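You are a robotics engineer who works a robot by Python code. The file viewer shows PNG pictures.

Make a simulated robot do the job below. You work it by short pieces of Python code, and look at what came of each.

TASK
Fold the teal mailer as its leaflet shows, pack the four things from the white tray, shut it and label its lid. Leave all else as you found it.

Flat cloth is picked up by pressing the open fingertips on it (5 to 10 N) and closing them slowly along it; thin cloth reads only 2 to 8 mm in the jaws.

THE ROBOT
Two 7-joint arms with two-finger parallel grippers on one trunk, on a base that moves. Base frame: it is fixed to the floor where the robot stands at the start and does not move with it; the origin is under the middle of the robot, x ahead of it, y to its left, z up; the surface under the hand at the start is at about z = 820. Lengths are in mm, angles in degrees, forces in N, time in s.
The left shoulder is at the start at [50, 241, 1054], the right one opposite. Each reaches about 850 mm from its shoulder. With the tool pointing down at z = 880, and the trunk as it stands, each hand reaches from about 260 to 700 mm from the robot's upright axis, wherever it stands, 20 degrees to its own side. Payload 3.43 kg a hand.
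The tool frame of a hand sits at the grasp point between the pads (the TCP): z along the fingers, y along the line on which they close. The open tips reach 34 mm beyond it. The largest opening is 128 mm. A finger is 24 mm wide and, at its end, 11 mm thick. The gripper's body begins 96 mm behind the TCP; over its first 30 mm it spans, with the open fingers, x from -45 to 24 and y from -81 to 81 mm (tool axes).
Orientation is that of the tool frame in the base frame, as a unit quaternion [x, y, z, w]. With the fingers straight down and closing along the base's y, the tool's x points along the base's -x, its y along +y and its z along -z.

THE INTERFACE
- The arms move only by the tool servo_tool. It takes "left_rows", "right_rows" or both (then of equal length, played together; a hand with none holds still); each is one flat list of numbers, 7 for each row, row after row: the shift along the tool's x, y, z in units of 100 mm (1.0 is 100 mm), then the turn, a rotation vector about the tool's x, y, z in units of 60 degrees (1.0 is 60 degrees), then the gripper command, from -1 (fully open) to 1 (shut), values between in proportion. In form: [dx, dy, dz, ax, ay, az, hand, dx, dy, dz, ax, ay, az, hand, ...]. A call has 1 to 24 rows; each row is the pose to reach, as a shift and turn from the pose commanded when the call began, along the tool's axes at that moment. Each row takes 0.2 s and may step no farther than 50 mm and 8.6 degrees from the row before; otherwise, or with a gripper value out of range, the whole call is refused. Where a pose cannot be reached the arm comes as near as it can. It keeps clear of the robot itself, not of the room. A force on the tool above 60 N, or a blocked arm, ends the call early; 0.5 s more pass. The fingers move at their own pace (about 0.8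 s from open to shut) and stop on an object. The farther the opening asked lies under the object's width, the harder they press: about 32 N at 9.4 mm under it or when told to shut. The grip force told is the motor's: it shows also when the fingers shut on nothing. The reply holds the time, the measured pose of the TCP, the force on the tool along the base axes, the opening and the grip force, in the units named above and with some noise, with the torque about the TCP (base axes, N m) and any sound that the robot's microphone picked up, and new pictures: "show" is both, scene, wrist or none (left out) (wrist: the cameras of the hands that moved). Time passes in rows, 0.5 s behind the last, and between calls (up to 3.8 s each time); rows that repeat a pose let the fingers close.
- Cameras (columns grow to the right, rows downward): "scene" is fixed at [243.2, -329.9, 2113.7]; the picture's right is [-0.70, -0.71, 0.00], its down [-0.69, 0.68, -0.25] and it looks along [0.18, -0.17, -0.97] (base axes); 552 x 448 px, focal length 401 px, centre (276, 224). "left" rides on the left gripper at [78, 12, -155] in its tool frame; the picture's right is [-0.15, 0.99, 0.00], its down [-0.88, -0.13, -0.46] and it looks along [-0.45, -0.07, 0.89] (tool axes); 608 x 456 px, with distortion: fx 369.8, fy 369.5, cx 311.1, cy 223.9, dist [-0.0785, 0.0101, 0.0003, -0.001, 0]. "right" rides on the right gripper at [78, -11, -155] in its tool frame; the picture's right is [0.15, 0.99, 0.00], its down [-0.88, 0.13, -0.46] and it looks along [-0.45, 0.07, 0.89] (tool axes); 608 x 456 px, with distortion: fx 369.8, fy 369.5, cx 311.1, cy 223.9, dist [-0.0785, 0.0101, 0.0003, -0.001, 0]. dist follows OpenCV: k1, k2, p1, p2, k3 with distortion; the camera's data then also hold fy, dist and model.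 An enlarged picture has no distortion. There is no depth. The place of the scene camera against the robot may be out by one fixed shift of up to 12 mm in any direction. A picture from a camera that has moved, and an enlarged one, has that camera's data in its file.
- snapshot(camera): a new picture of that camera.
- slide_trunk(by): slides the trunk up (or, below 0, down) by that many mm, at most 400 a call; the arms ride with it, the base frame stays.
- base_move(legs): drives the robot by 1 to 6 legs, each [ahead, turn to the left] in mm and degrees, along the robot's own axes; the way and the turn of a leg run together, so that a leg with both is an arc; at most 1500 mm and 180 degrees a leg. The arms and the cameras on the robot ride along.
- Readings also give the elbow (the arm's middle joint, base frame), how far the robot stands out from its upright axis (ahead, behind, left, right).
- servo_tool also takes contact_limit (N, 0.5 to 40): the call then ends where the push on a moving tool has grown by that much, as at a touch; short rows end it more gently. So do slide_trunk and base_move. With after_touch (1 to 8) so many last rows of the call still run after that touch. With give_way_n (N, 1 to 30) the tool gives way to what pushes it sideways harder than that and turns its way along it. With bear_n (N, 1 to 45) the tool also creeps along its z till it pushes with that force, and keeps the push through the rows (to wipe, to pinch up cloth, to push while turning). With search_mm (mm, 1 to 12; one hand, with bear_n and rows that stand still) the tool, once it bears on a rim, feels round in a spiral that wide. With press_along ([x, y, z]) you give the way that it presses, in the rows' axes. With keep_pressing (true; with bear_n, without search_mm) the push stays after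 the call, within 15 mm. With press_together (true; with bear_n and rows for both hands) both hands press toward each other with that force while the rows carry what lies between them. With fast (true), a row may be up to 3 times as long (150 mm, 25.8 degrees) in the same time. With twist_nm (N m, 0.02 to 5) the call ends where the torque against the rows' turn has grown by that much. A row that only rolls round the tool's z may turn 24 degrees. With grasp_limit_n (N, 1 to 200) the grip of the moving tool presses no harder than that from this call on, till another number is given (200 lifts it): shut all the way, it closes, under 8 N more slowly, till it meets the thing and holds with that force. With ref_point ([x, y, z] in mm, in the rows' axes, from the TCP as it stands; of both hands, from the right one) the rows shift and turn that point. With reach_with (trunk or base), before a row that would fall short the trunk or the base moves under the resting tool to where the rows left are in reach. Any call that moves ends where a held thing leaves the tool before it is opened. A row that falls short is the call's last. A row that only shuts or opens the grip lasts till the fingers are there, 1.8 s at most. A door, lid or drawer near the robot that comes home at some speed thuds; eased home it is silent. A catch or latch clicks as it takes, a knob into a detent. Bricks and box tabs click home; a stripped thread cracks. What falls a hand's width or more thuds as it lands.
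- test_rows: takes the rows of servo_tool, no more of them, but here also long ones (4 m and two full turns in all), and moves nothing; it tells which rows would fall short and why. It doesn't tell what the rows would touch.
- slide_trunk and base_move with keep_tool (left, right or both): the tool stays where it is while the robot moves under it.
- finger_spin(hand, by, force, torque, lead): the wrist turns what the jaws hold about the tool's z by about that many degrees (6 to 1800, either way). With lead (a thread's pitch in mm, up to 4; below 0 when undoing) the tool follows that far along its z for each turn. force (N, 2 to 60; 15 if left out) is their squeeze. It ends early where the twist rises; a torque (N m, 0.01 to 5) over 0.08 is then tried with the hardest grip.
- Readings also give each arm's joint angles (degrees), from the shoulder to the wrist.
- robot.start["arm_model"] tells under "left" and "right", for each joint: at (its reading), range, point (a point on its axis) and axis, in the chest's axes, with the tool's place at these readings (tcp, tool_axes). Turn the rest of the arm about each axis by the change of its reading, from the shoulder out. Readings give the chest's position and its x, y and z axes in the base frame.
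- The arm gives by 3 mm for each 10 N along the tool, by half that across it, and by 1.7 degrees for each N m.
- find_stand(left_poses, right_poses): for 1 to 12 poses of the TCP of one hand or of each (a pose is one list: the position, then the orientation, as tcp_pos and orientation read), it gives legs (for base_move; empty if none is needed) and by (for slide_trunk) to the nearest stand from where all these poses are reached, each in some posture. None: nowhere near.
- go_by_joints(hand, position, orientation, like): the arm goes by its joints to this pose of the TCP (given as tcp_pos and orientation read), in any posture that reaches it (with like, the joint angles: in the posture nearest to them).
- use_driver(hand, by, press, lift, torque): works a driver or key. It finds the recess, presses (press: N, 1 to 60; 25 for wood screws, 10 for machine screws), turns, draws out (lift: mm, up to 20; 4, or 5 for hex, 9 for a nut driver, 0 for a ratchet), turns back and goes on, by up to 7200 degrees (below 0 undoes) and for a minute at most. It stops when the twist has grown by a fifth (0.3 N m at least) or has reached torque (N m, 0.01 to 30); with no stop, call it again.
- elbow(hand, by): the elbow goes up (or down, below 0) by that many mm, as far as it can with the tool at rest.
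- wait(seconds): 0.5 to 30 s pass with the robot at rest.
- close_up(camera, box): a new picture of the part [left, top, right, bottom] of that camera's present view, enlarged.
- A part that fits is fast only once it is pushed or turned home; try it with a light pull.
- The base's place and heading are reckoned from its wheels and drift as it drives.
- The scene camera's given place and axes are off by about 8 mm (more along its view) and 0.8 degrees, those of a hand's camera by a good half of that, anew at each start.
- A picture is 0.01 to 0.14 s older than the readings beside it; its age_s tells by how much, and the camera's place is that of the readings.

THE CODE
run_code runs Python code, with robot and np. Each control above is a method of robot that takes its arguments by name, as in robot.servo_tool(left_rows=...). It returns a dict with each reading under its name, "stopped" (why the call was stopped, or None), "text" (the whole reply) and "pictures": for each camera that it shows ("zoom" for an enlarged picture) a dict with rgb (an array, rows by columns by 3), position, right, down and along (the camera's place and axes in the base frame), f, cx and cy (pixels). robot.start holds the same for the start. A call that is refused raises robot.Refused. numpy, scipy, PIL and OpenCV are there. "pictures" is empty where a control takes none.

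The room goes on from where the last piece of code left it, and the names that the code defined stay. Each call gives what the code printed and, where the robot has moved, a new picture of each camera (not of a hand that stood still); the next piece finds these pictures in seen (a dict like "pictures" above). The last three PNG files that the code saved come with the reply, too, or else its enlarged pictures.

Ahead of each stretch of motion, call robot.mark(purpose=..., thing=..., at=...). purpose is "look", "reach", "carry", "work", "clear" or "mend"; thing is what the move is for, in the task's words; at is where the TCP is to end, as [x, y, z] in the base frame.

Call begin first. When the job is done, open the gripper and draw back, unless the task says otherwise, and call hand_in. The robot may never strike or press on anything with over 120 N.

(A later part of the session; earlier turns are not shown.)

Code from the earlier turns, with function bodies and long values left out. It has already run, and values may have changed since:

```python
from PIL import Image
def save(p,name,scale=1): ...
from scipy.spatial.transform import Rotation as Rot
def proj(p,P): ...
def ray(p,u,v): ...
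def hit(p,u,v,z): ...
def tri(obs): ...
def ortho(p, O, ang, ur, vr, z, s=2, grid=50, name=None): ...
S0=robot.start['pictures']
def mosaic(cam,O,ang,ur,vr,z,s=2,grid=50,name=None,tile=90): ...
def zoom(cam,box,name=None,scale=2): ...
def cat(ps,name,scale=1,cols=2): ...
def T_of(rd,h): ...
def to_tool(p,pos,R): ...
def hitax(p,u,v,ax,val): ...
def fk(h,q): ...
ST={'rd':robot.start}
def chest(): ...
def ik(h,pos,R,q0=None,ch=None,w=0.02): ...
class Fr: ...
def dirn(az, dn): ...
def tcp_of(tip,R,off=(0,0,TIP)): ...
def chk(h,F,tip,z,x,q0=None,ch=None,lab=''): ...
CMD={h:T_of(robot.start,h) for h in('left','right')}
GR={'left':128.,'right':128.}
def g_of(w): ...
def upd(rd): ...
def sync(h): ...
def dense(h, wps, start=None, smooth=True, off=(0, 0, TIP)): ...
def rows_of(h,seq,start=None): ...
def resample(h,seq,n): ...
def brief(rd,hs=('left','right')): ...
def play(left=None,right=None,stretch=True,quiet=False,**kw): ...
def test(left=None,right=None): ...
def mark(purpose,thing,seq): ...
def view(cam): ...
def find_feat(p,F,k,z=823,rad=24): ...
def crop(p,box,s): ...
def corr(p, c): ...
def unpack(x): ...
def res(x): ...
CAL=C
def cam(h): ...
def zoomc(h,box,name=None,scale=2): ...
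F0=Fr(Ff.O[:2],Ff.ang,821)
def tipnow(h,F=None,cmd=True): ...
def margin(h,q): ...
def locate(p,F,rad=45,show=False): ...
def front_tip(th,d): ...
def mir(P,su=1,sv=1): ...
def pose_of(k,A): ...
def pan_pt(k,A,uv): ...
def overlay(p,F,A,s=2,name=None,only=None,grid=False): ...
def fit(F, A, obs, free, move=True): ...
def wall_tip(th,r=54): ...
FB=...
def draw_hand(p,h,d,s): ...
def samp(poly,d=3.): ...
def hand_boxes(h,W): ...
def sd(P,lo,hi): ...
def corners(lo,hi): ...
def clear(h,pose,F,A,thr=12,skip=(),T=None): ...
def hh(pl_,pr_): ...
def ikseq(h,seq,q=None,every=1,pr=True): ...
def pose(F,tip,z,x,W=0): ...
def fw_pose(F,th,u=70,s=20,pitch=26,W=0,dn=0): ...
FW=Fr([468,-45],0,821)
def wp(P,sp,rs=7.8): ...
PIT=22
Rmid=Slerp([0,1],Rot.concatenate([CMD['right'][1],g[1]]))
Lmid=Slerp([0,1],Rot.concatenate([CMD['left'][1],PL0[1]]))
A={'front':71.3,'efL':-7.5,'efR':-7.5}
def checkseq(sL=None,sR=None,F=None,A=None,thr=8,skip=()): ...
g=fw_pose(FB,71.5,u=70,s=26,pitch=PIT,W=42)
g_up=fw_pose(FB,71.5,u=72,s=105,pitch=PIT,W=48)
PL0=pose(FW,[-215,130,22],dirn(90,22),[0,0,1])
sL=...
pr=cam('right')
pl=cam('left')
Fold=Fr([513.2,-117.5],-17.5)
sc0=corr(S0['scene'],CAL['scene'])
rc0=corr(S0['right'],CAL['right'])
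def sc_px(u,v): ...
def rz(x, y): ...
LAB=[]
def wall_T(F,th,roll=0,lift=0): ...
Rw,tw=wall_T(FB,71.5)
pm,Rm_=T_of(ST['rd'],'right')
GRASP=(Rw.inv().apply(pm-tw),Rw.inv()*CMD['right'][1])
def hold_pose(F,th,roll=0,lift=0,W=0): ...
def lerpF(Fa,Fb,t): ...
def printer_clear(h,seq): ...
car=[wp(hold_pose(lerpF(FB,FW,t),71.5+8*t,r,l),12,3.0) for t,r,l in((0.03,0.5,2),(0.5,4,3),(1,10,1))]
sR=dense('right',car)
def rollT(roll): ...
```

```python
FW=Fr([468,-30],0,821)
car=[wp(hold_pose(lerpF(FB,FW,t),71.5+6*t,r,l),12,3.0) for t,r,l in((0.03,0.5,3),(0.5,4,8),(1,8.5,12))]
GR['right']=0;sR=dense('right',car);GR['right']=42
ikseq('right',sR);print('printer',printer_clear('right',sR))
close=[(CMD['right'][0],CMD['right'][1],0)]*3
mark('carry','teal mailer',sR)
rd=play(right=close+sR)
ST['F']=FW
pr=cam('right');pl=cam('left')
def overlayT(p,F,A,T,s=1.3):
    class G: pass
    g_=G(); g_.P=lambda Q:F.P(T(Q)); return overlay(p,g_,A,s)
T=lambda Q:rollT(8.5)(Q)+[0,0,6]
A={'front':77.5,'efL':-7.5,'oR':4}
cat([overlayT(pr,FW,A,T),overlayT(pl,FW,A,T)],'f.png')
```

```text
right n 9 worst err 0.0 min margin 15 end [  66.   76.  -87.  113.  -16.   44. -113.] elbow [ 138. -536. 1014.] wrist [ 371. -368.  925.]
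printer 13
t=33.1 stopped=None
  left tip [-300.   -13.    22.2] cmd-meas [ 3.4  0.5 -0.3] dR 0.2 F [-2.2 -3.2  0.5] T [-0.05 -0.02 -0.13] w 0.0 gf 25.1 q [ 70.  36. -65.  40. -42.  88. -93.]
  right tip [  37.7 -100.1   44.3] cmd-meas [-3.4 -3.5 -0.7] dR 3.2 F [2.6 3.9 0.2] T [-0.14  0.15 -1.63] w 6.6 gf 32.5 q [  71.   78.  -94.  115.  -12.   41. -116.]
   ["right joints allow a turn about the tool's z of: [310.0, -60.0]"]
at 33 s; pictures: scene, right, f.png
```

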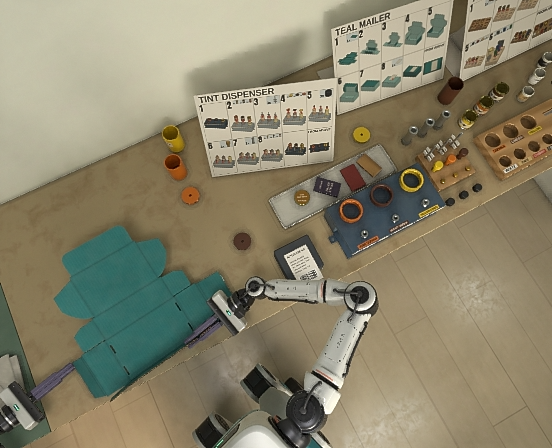

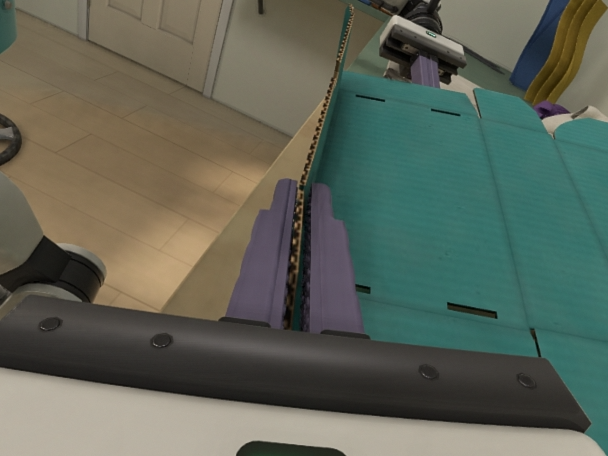

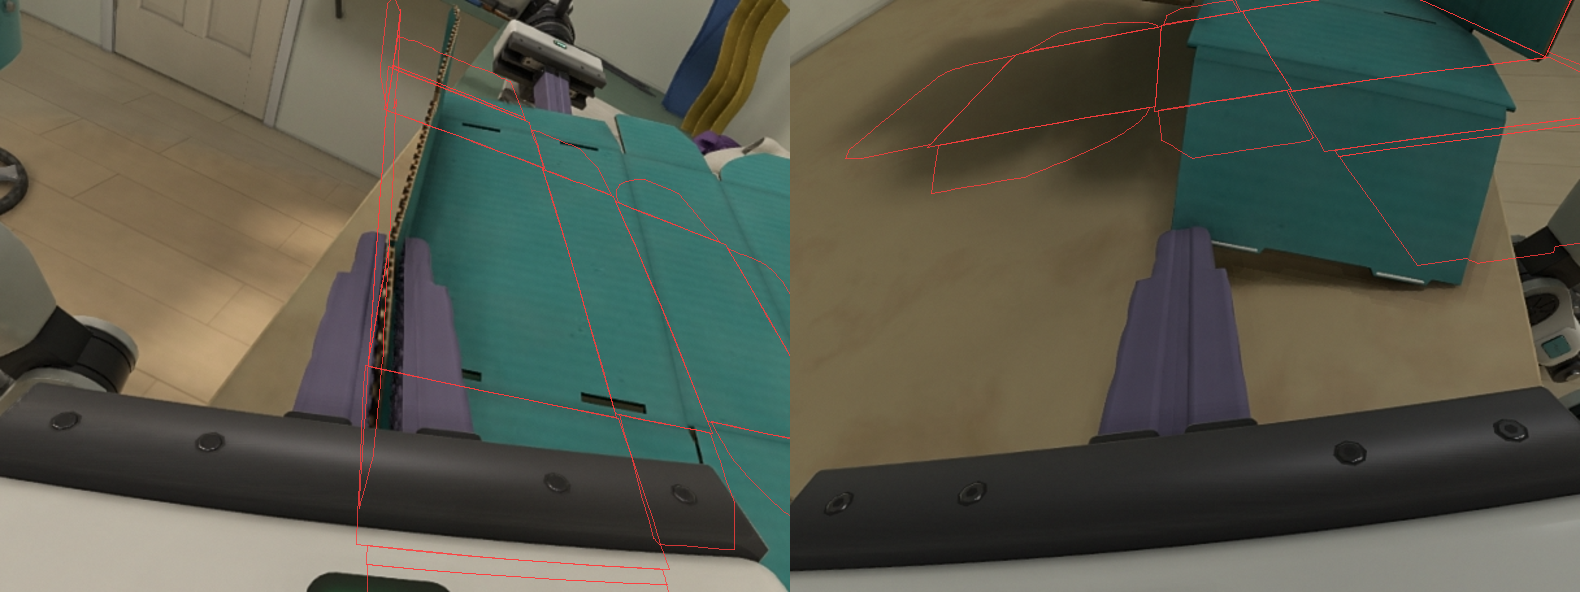

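```python
print(tipnow('left'))
t=tipnow('left')
sL=dense('left',[(FW.P(t+[-24,6,12]),None,0,8)])
ikseq('left',sL)
mark('mend','teal mailer',sL)
rd=play(left=sL+[sL[-1]])
pr=cam('right');pl=cam('left')
cat([overlayT(pr,FW,A,T),overlayT(pl,FW,A,T)],'f.png')
```

```text
[-200.  130.   22.]
left n 4 worst err 0.0 min margin 22 end [ 73.  35. -66.  33. -42.  93. -95.] elbow [307. 403. 982.] wrist [604. 444. 956.]
t=34.3 stopped=None
  left tip [-223.6  137.7   34.9] cmd-meas [-0.4 -1.6 -1. ] dR 0.2 F [-0.1  0.3 -0.4] T [ 0.01 -0.01  0.  ] w 0.0 gf 25.3 q [ 74.  34. -65.  32. -42.  93. -95.]
  right tip [ 77.2 -77.7  43.3] cmd-meas [-1.   2.4  0. ] dR 0.3 F [ 1.   0.2 -0.3] T [-0.01 -0.15 -0.06] w 2.6 gf 31.6 q [  72.   76.  -94.  114.  -14.   44. -115.]
   ["left joints allow a turn about the tool's z of: [80.0, -270.0]"]
at 34 s; pictures: scene, right, left, f.png
```

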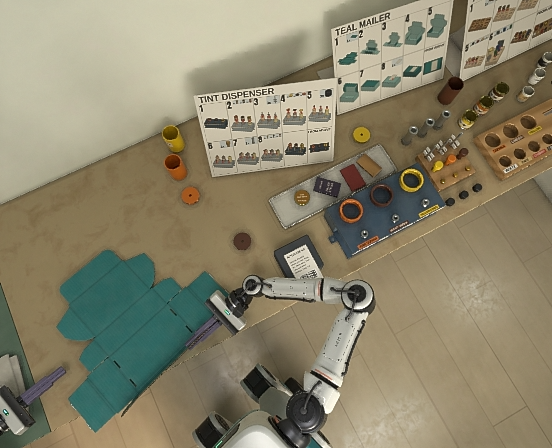

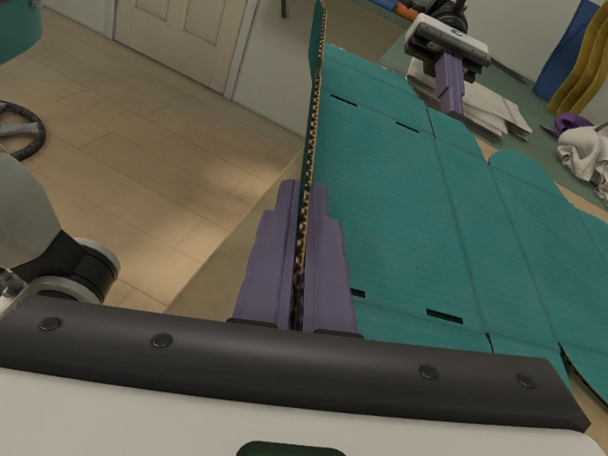

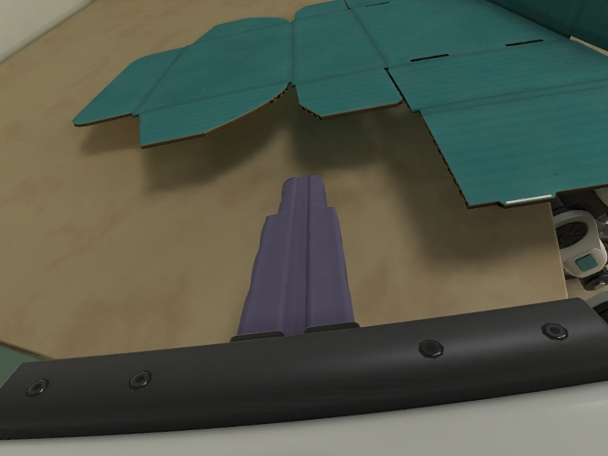

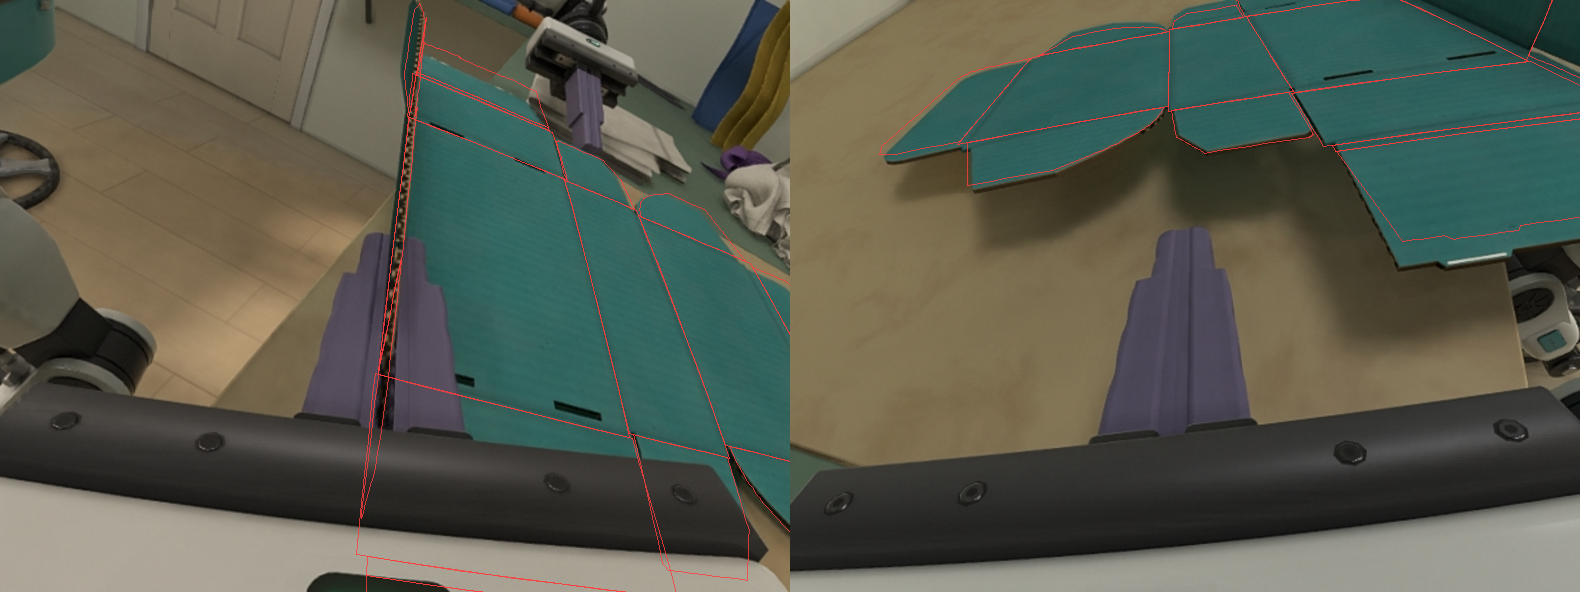

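```python
RB=FW.R(dirn(90,22),[0,0,1])
def back_tip(th,rc=58,u=-80):
    t=np.radians(th);e=np.array([0,np.cos(t),np.sin(t)]);n=np.array([0,np.sin(t),-np.cos(t)])
    cor=np.array([0,-10.5,11.0*np.clip((90-th)/12,-1,1)])
    return np.array([u,68.8,1.5])+rc*e+1.2*n-cor
for th in(20,30,45,60,75,90,105,120,135,143): print(th,back_tip(th).round(1))
sL1=dense('left',[(FW.P(-190,135,18),RB,0,20),(FW.P(-82,135,15),RB,0,22)])
mark('reach','teal mailer back wall',sL1)
rd=play(left=sL1)
pl=cam('left'); overlayT(pl,FW,A,T)
```

```text
20 [-80.  134.2   9.2]
30 [-80.  130.1  18.5]
45 [-80.  121.2  30.7]
60 [-80.  109.3  40.1]
75 [-80.   95.5  46.2]
90 [-80.   80.5  59.5]
105 [-80.   65.4  68.8]
120 [-80.   51.3  63.3]
135 [-80.   39.1  54.4]
143 [-80.   33.7  48.4]
t=36.2 stopped=None
  left tip [-82.2 135.9  15.9] cmd-meas [ 0.2 -0.9 -0.9] dR 0.1 F [-1.4  0.6 -0.5] T [-0.01 -0.07 -0.01] w 0.0 gf 24.7 q [ 68.  29. -66.  51. -45.  72. -85.]
  right tip [ 77.4 -77.4  43.3] cmd-meas [-1.2  2.3  0.1] dR 0.5 F [ 0.7  0.  -0.7] T [ 0.02  0.04 -0.15] w 2.6 gf 31.3 q [  72.   76.  -94.  114.  -13.   44. -116.]
   ["left joints allow a turn about the tool's z of: [90.0, -280.0]"]
at 36 s; pictures: scene, left
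```

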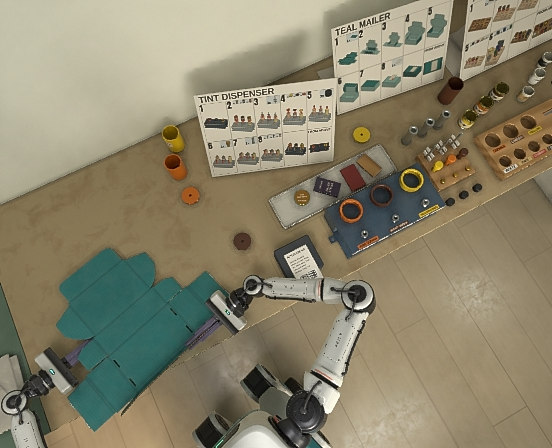

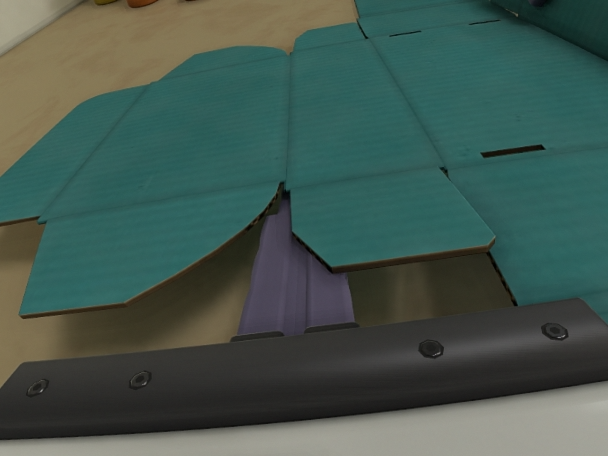

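```python
sR=dense('right',[wp(hold_pose(FW,98,0,0),8,3.5)]); n1=len(sR)
t0=tipnow('left')
sLa=[pose(FW,t0+[0,0,0.6*(i+1)],dirn(90,22),[0,0,1]) for i in range(n1)]
sLb=dense('left',[(FW.P(back_tip(th,u=-82)+[0,0,dz]),RB,0,9) for th,dz in((45,2),(60,4),(75,6),(90,1),(105,-3))],start=sLa[-1][:2])
print(n1,len(sLb)); ikseq('right',sR)
mark('work','teal mailer back wall',sLb)
rd=play(left=sLa+sLb,right=sR,stretch=False)
pr=cam('right');pl=cam('left')
A={'front':98,'efL':-7.5,'back':103}
cat([overlay(pr,FW,A,1.3),overlay(pl,FW,A,1.3)],'f.png')
```

```text
7 10
right n 7 worst err 0.0 min margin 31 end [  83.   68. -100.  107.  -24.   51.  -84.] elbow [ 182. -522. 1030.] wrist [ 416. -352.  947.]
t=40.0 stopped=None
  left tip [-83.8  67.5  65.8] cmd-meas [ 1.8 -2.   0.1] dR 0.2 F [-1.1  4.8 -2.3] T [-0.05 -0.07 -0.06] w 0.0 gf 25.0 q [ 67.  44. -66.  80. -45.  63. -72.]
  right tip [ 71.5 -71.   26.5] cmd-meas [ 0.5  3.9 -0.4] dR 1.9 F [ 2.1 -7.2  6.9] T [ 0.29 -0.07  0.6 ] w 2.5 gf 32.0 q [ 81.  68. -99. 106. -25.  53. -84.]
   ["left joints allow a turn about the tool's z of: [110.0, -290.0]", "right joints allow a turn about the tool's z of: [280.0, -100.0]"]
at 40 s; pictures: scene, right, left, f.png
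```

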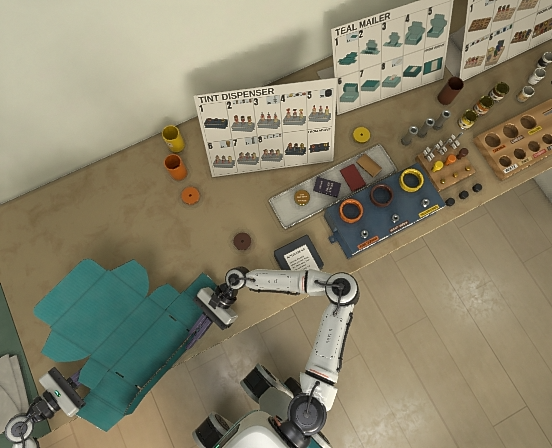

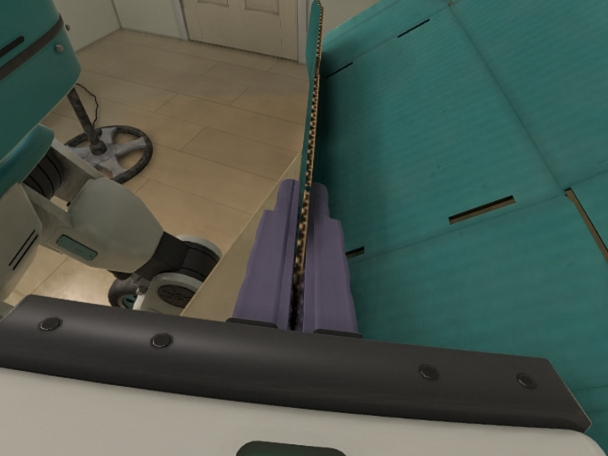

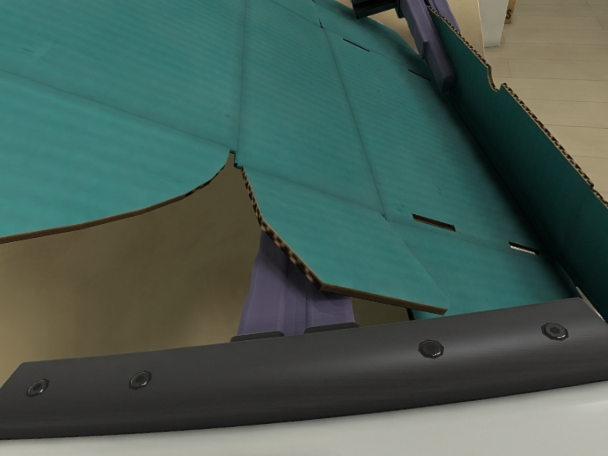

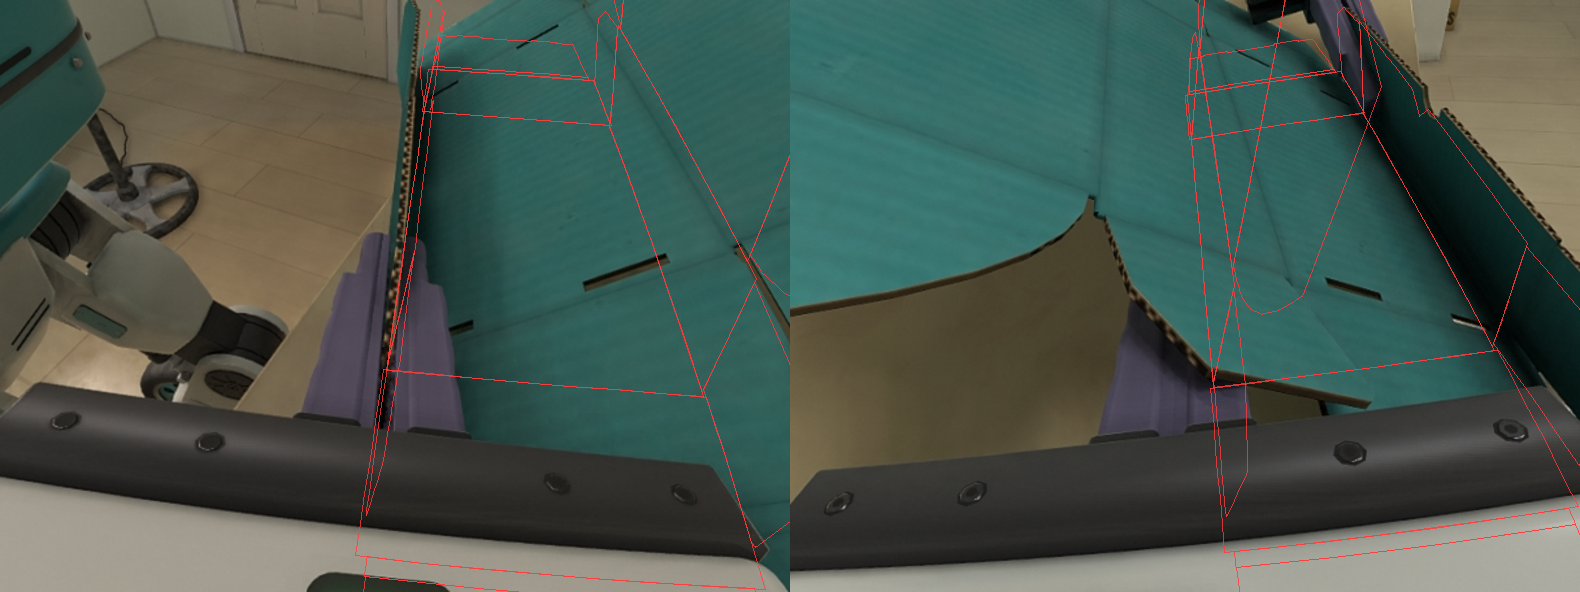

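```python
A={'front':126,'efL':-7.5,'back':15,'tilt':28,'pivot':-68.8,'lid':-5,'ebL':15}
L=lambda x,y:np.array([x-790.4,y])/1.3; Rr_=lambda x,y:np.array([x,y])/1.3
obs=[(pl,'floor',(-106.6,36.7),L(1354,289)),(pl,'floor',(-110,68.8),L(1296,285)),(pl,'back',(-102.2,142),L(1091,198)),(pl,'floor',(106.6,36.7),L(1254,57)),
(pr,'floor',(106.6,36.7),Rr_(626,272)),(pr,'floor',(110,68.8),Rr_(738,245)),(pr,'floor',(-106.6,36.7),Rr_(537,35)),(pl,'front',(-11,-141.8),L(1443,108)),(pl,'ebL',(-174.5,124),L(1210,373))]
G,B=fit(FW,A,obs,['tilt','front','back','ebL'])
zs=zoomc('scene',[20,250,240,440])
cat([overlay(pr,G,B,1.3),overlay(pl,G,B,1.3),overlay(zs,G,B,1.3)],'f.png')
```

```text
shift [-5.  -5.9  3.1] {'tilt': np.float64(34.8), 'front': np.float64(132.8), 'back': np.float64(2.2), 'ebL': np.float64(17.9)} res [ 2.1  2.2 -1.9 -3.5  3.1  0.7 -0.7  2.9  3.5 -0.2 -2.8 -0.6  2.4  0.4
  0.3  1.1 -0.9 -0.5]
at 40 s; pictures: f.png
```

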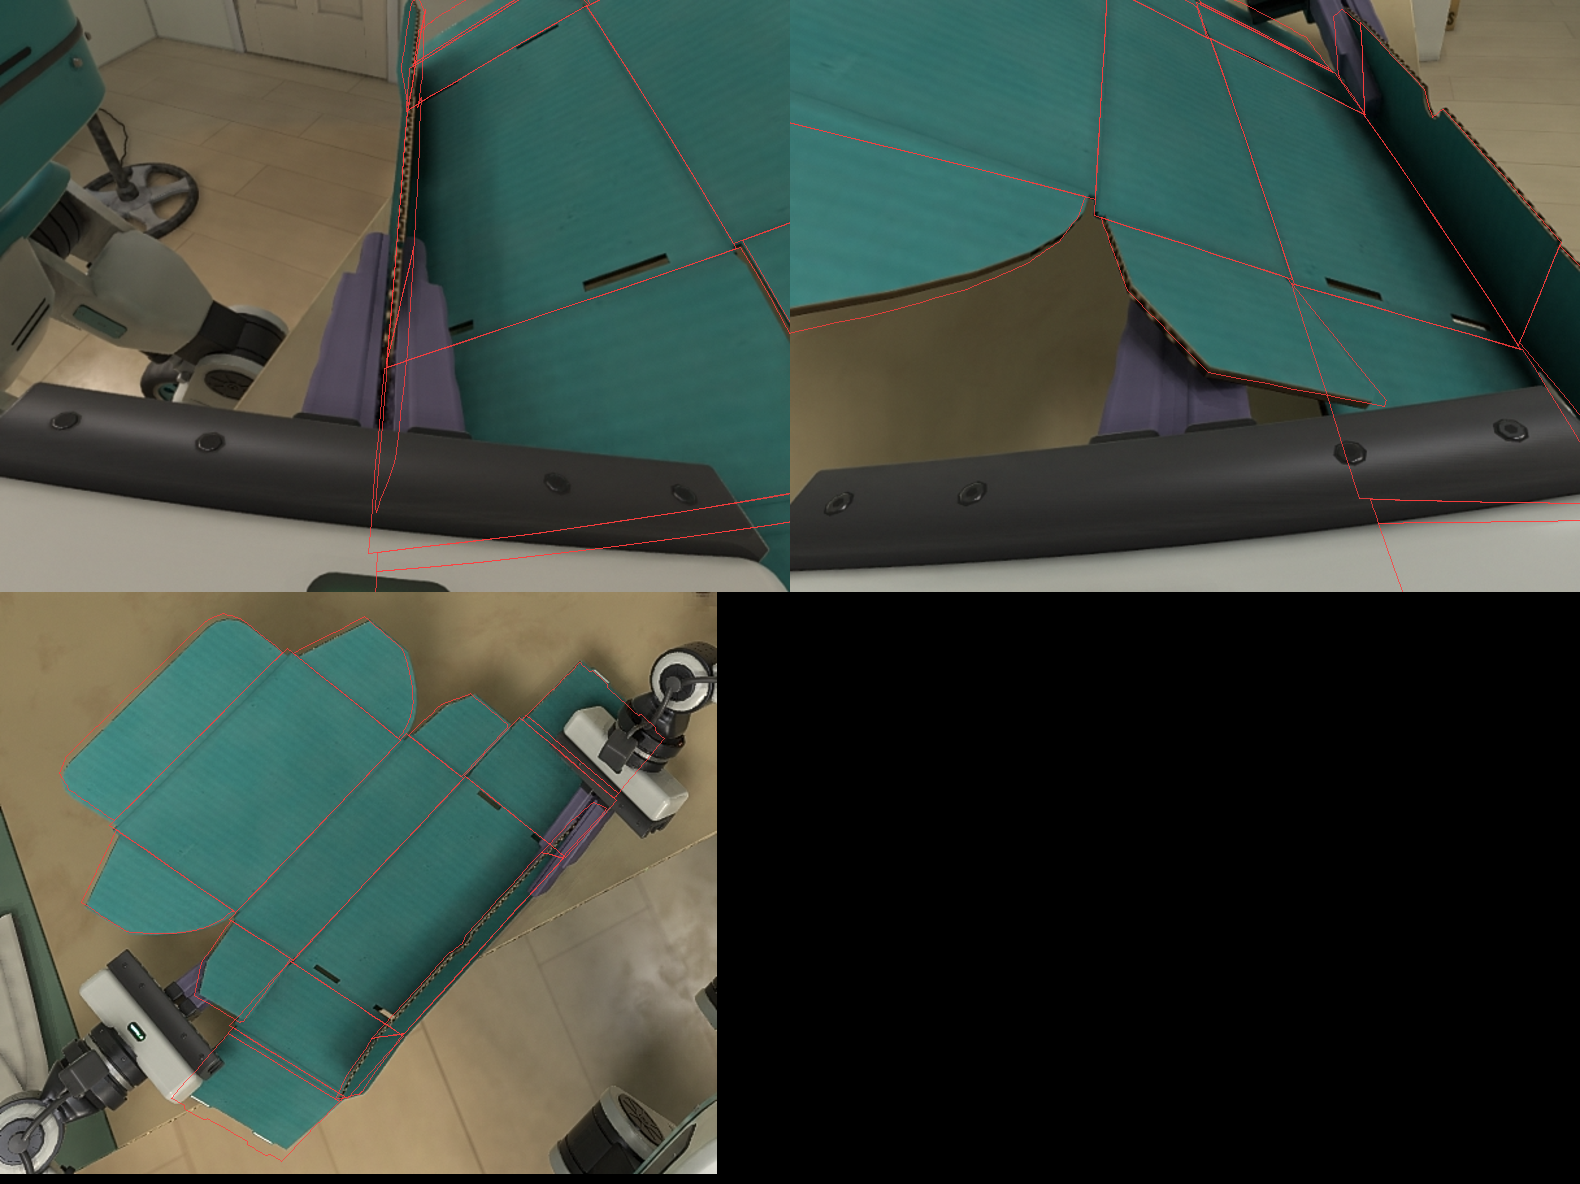

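```python
def back_tip2(psi,th,rc=58,u=-84,dv=-7):
    a=np.radians(psi+th);e=np.array([0,np.cos(a),np.sin(a)]);n=np.array([0,np.sin(a),-np.cos(a)])
    cor=np.array([0,-10.,10.5*np.clip((90-psi-th)/20,-1,1)])
    return np.array([u,-68.8+dv+137.6*np.cos(np.radians(psi)),1.5+137.6*np.sin(np.radians(psi))])+rc*e+1.2*n-cor
plan=[(32,3),(31,18),(29,35),(27,52)]
for p_ in plan+[(20,70),(8,90),(0,110)]: print(p_,back_tip2(*p_).round(1))
sL=dense('left',[(FW.P(back_tip2(*p_)),RB,0,10) for p_ in plan]); ikseq('left',sL)
mark('mend','teal mailer back wall',sL)
rd=play(left=sL)
pr=cam('right');pl=cam('left');zs=zoomc('scene',[20,250,240,440])
G=FW.shifted(-3,-4,2);B={'tilt':27,'pivot':-68.8,'front':125,'back':52,'ebL':5,'efL':-10}
cat([overlay(pr,G,B,1.3),overlay(pl,G,B,1.3),overlay(zs,G,B,1.3)],'f.png')
```

```text
(32, 3) [-84.   99.1  96.2]
(31, 18) [-84.   91.1 104.9]
(29, 35) [-84.   81.1 109.3]
(27, 52) [-84.   69.  114.9]
(20, 70) [-84.   64.7 106.6]
(8, 90) [-84.   63.6  82.5]
(0, 110) [-84.   53.1  66.9]
left n 9 worst err 0.0 min margin 47 end [ 72.  44. -65.  80. -44.  65. -67.] elbow [275. 445. 991.] wrist [ 537.  304. 1037.]
t=42.2 stopped=None
  left tip [-86.7  70.4 114.8] cmd-meas [ 2.8 -1.1  0.1] dR 0.5 F [-3.   4.6 -3.4] T [ 0.01 -0.13 -0.02] w 0.0 gf 25.4 q [ 72.  44. -64.  80. -45.  65. -67.]
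  right tip [ 72.2 -70.4  30.7] cmd-meas [-0.3  3.7 -4.5] dR 2.0 F [ 2.8 -8.1 13.5] T [0.67 0.03 0.36] w 2.5 gf 32.3 q [ 81.  68. -98. 107. -24.  52. -85.]
   ["left joints allow a turn about the tool's z of: [110.0, -280.0]"]
at 42 s; pictures: scene, right, left, f.png
```

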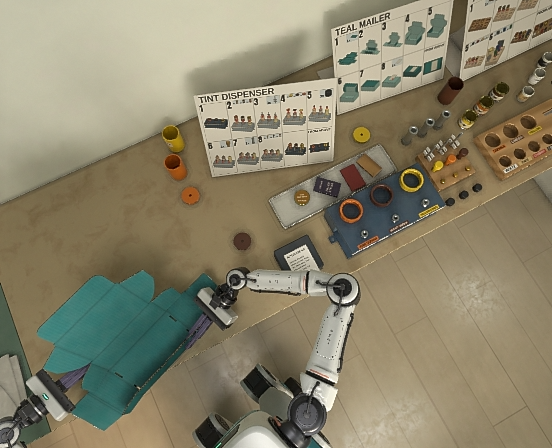

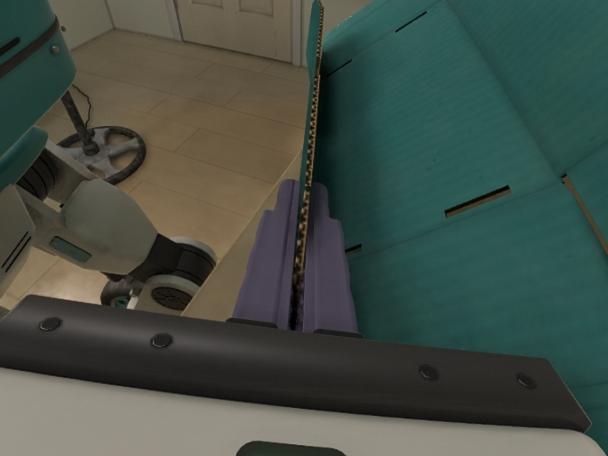

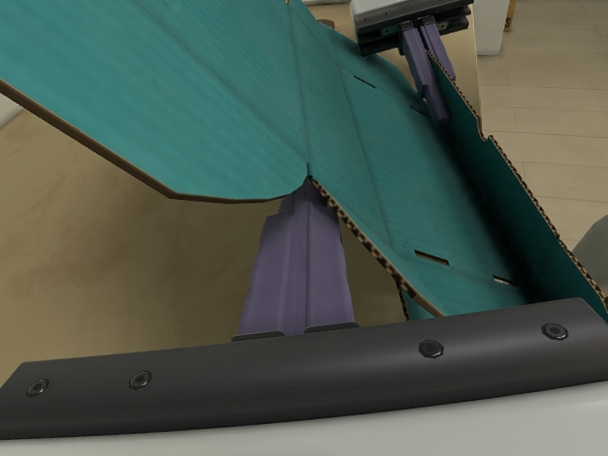

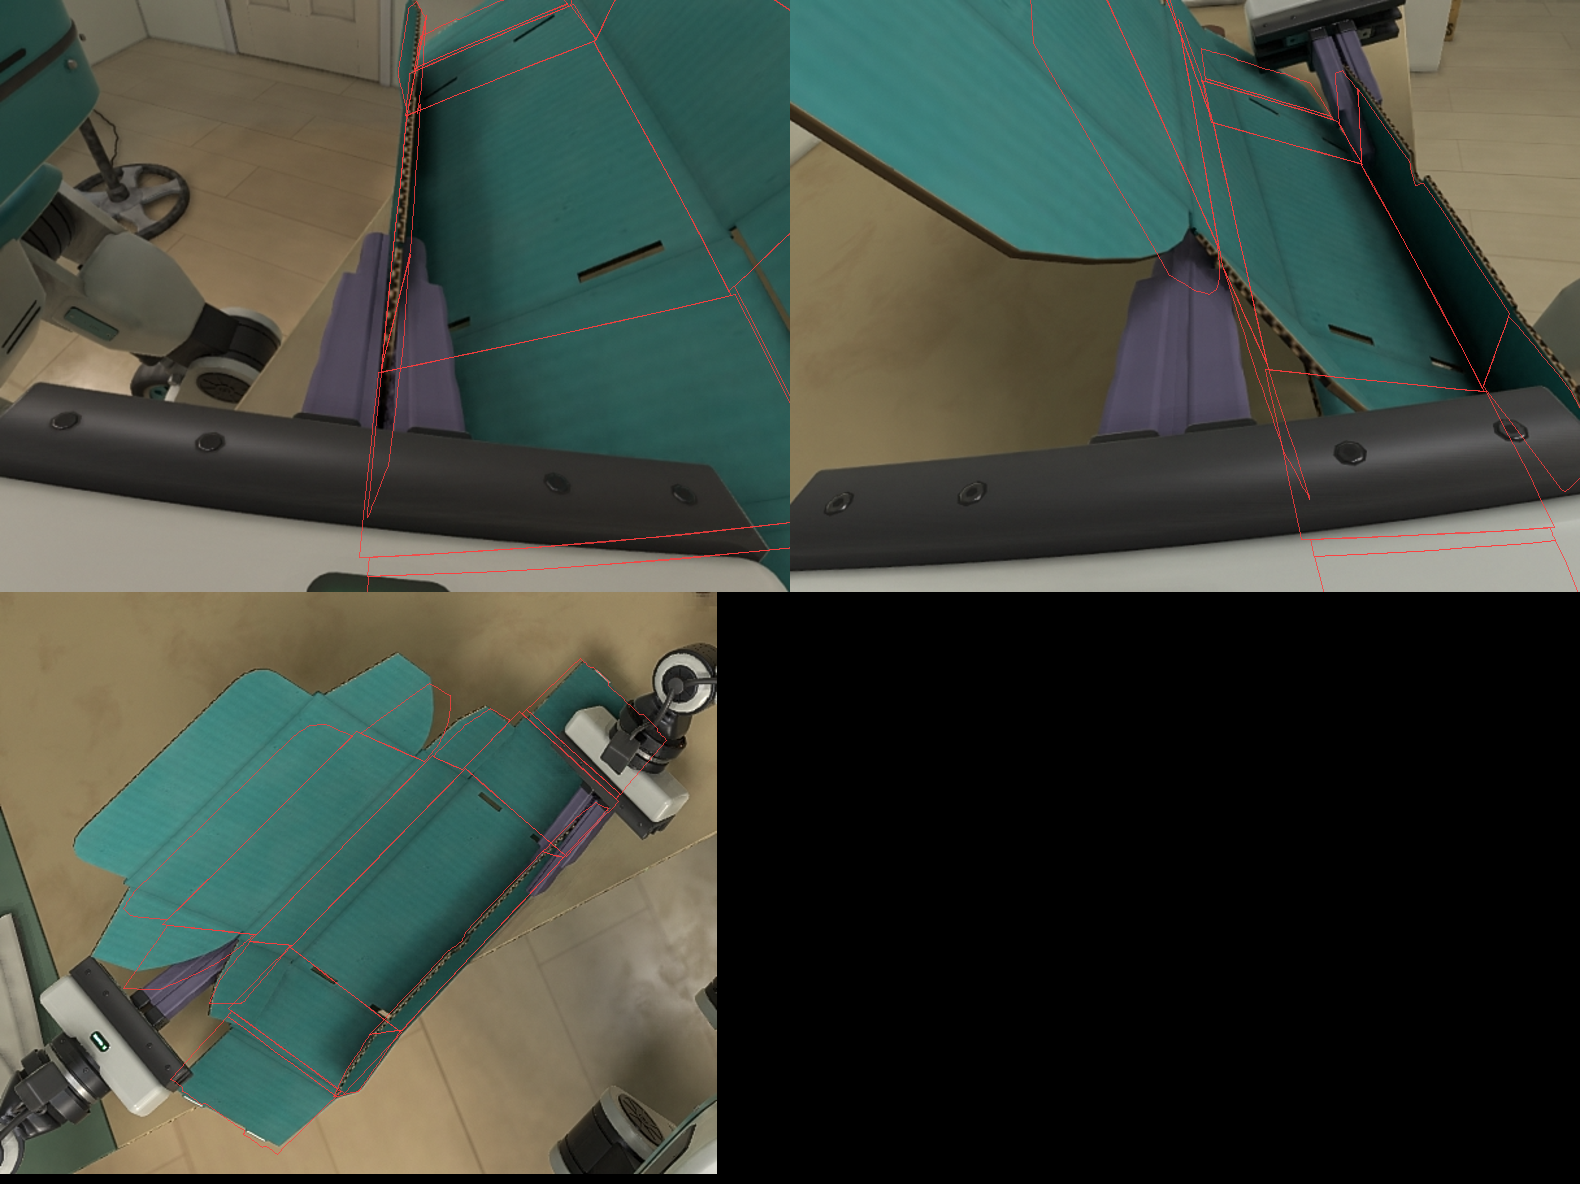

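```python
S_=lambda x,y:np.array([x,y-592.8])/1.3
obs=[(pl,'floor',(-106.6,36.7),L(1352,335)),(pl,'back',(-102.2,142),L(1191,228)),(pl,'floor',(106.6,36.7),L(1264,106)),
(pr,'floor',(106.6,36.7),Rr_(620,262)),(pr,'floor',(110,68.8),Rr_(731,229)),(pr,'floor',(-106.6,36.7),Rr_(533,29)),(pl,'front',(-11,-141.8),L(1428,176)),
(zs,'lid',(102.2,276.3),S_(318,693)),(zs,'lid',(-102.2,276.3),S_(124,881)),(zs,'dR',(165.8,247),S_(398,653)),(zs,'iR',(263.7,63),S_(581,659)),(zs,'iL',(-263.7,-63),S_(279,1146)),(zs,'floor',(106.6,36.7),S_(490,802)),(zs,'floor',(-106.6,36.7),S_(324,975)),(pl,'dL',(-165.8,201),L(1015,255))]
B={'tilt':37,'pivot':-68.8,'front':135,'back':20,'ebL':5,'efL':-10}
G,B=fit(FW,B,obs,['tilt','front','back','lid','oR','oL','dL'])
cat([overlay(pr,G,B,1.3),overlay(pl,G,B,1.3),overlay(zs,G,B,1.3),overlay(zoomc('scene',[165,265,255,355]),G,B,1.3,only=[])],'f.png')
rd=robot.wait(seconds=0.5) if False else None
```

```text
shift [-1.5 -2.1  2.3] {'tilt': np.float64(41.1), 'front': np.float64(135.0), 'back': np.float64(14.1), 'lid': np.float64(7.8), 'oR': np.float64(-6.9), 'oL': np.float64(-4.1), 'dL': np.float64(-0.8)} res [ 2.2 -0.3 -4.1 -6.   1.6  1.9  1.3  2.8 -3.2  1.4  1.2  0.8  0.6  2.7
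 -0.1 -0.7 -0.2  3.1 -1.9 -2.2 -0.5  0.8 -1.6  0.2 -0.5 -0.4 -0.5  0.1
  0.9  1.3]
at 42 s; pictures: f.png
```

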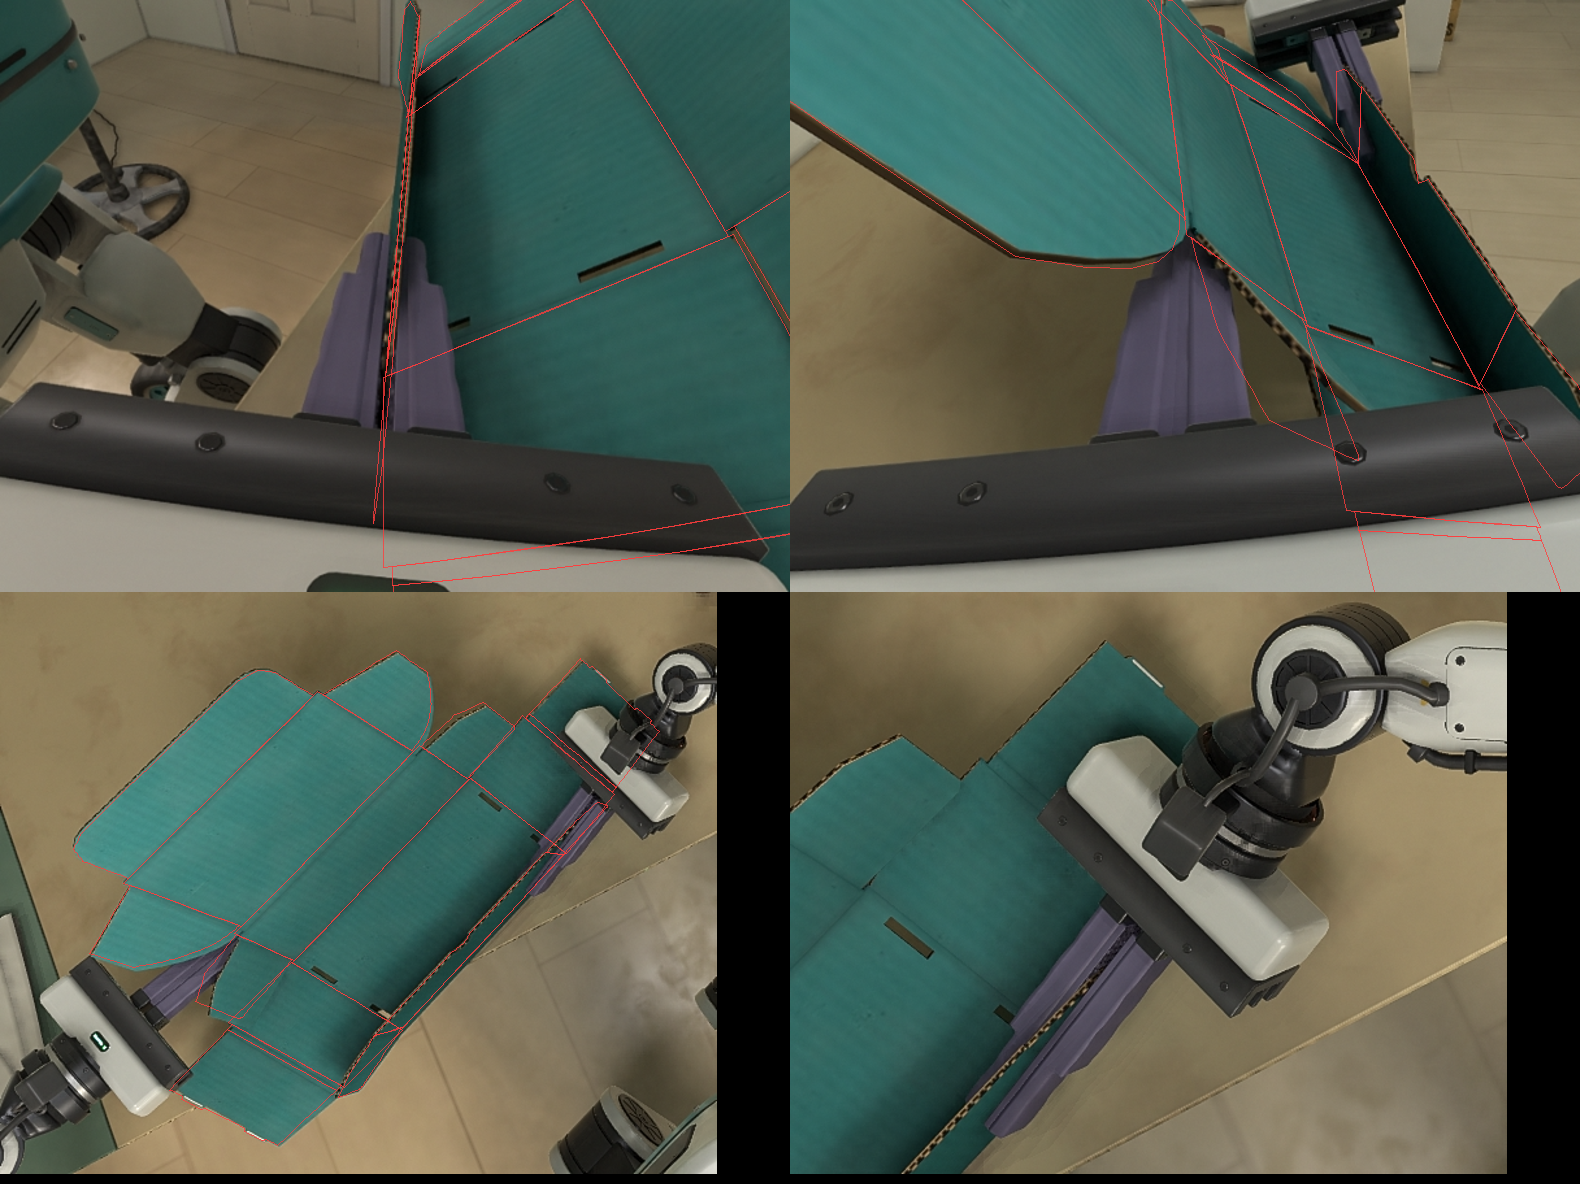

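```python
plan=[(39,35),(35,55),(26,73),(13,92),(0,112)]
for p_ in plan: print(p_,back_tip2(*p_,rc=56,dv=-6).round(1))
sL=dense('left',[(FW.P(back_tip2(*p_,rc=56,dv=-6)),RB,0,10) for p_ in plan]); ikseq('left',sL)
mark('work','teal mailer back wall',sL)
rd=play(left=sL)
pr=cam('right');pl=cam('left');zs=zoomc('scene',[20,250,240,440])
G=FW.shifted(-2,-3,2);B={'front':97,'back':112,'efL':-10}
cat([overlay(pr,G,B,1.3),overlay(pl,G,B,1.3),overlay(zs,G,B,1.3)],'f.png')
```

```text
(39, 35) [-84.   58.7 133.2]
(35, 55) [-84.   49.1 136.4]
(26, 73) [-84.   51.3 122. ]
(13, 92) [-84.   55.9  94.7]
(0, 112) [-84.   52.9  64.4]
left n 11 worst err 0.0 min margin 50 end [ 66.  46. -65.  84. -45.  61. -71.] elbow [260. 453. 968.] wrist [521. 304. 986.]
t=44.8 stopped=None
  left tip [-84.8  56.5  66.5] cmd-meas [ 0.9 -3.2 -2. ] dR 0.8 F [-1.6  4.8  1.4] T [ 0.08 -0.05  0.15] w 0.0 gf 24.7 q [ 67.  47. -66.  84. -44.  61. -72.]
  right tip [ 72.3 -72.6  26.7] cmd-meas [-0.3  5.2 -0.5] dR 2.1 F [ 1.8 -5.   1.9] T [-0.14  0.01  0.83] w 2.5 gf 31.6 q [ 81.  68. -99. 106. -24.  53. -84.]
   ["left joints allow a turn about the tool's z of: [110.0, -290.0]"]
at 45 s; pictures: scene, right, left, f.png
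```

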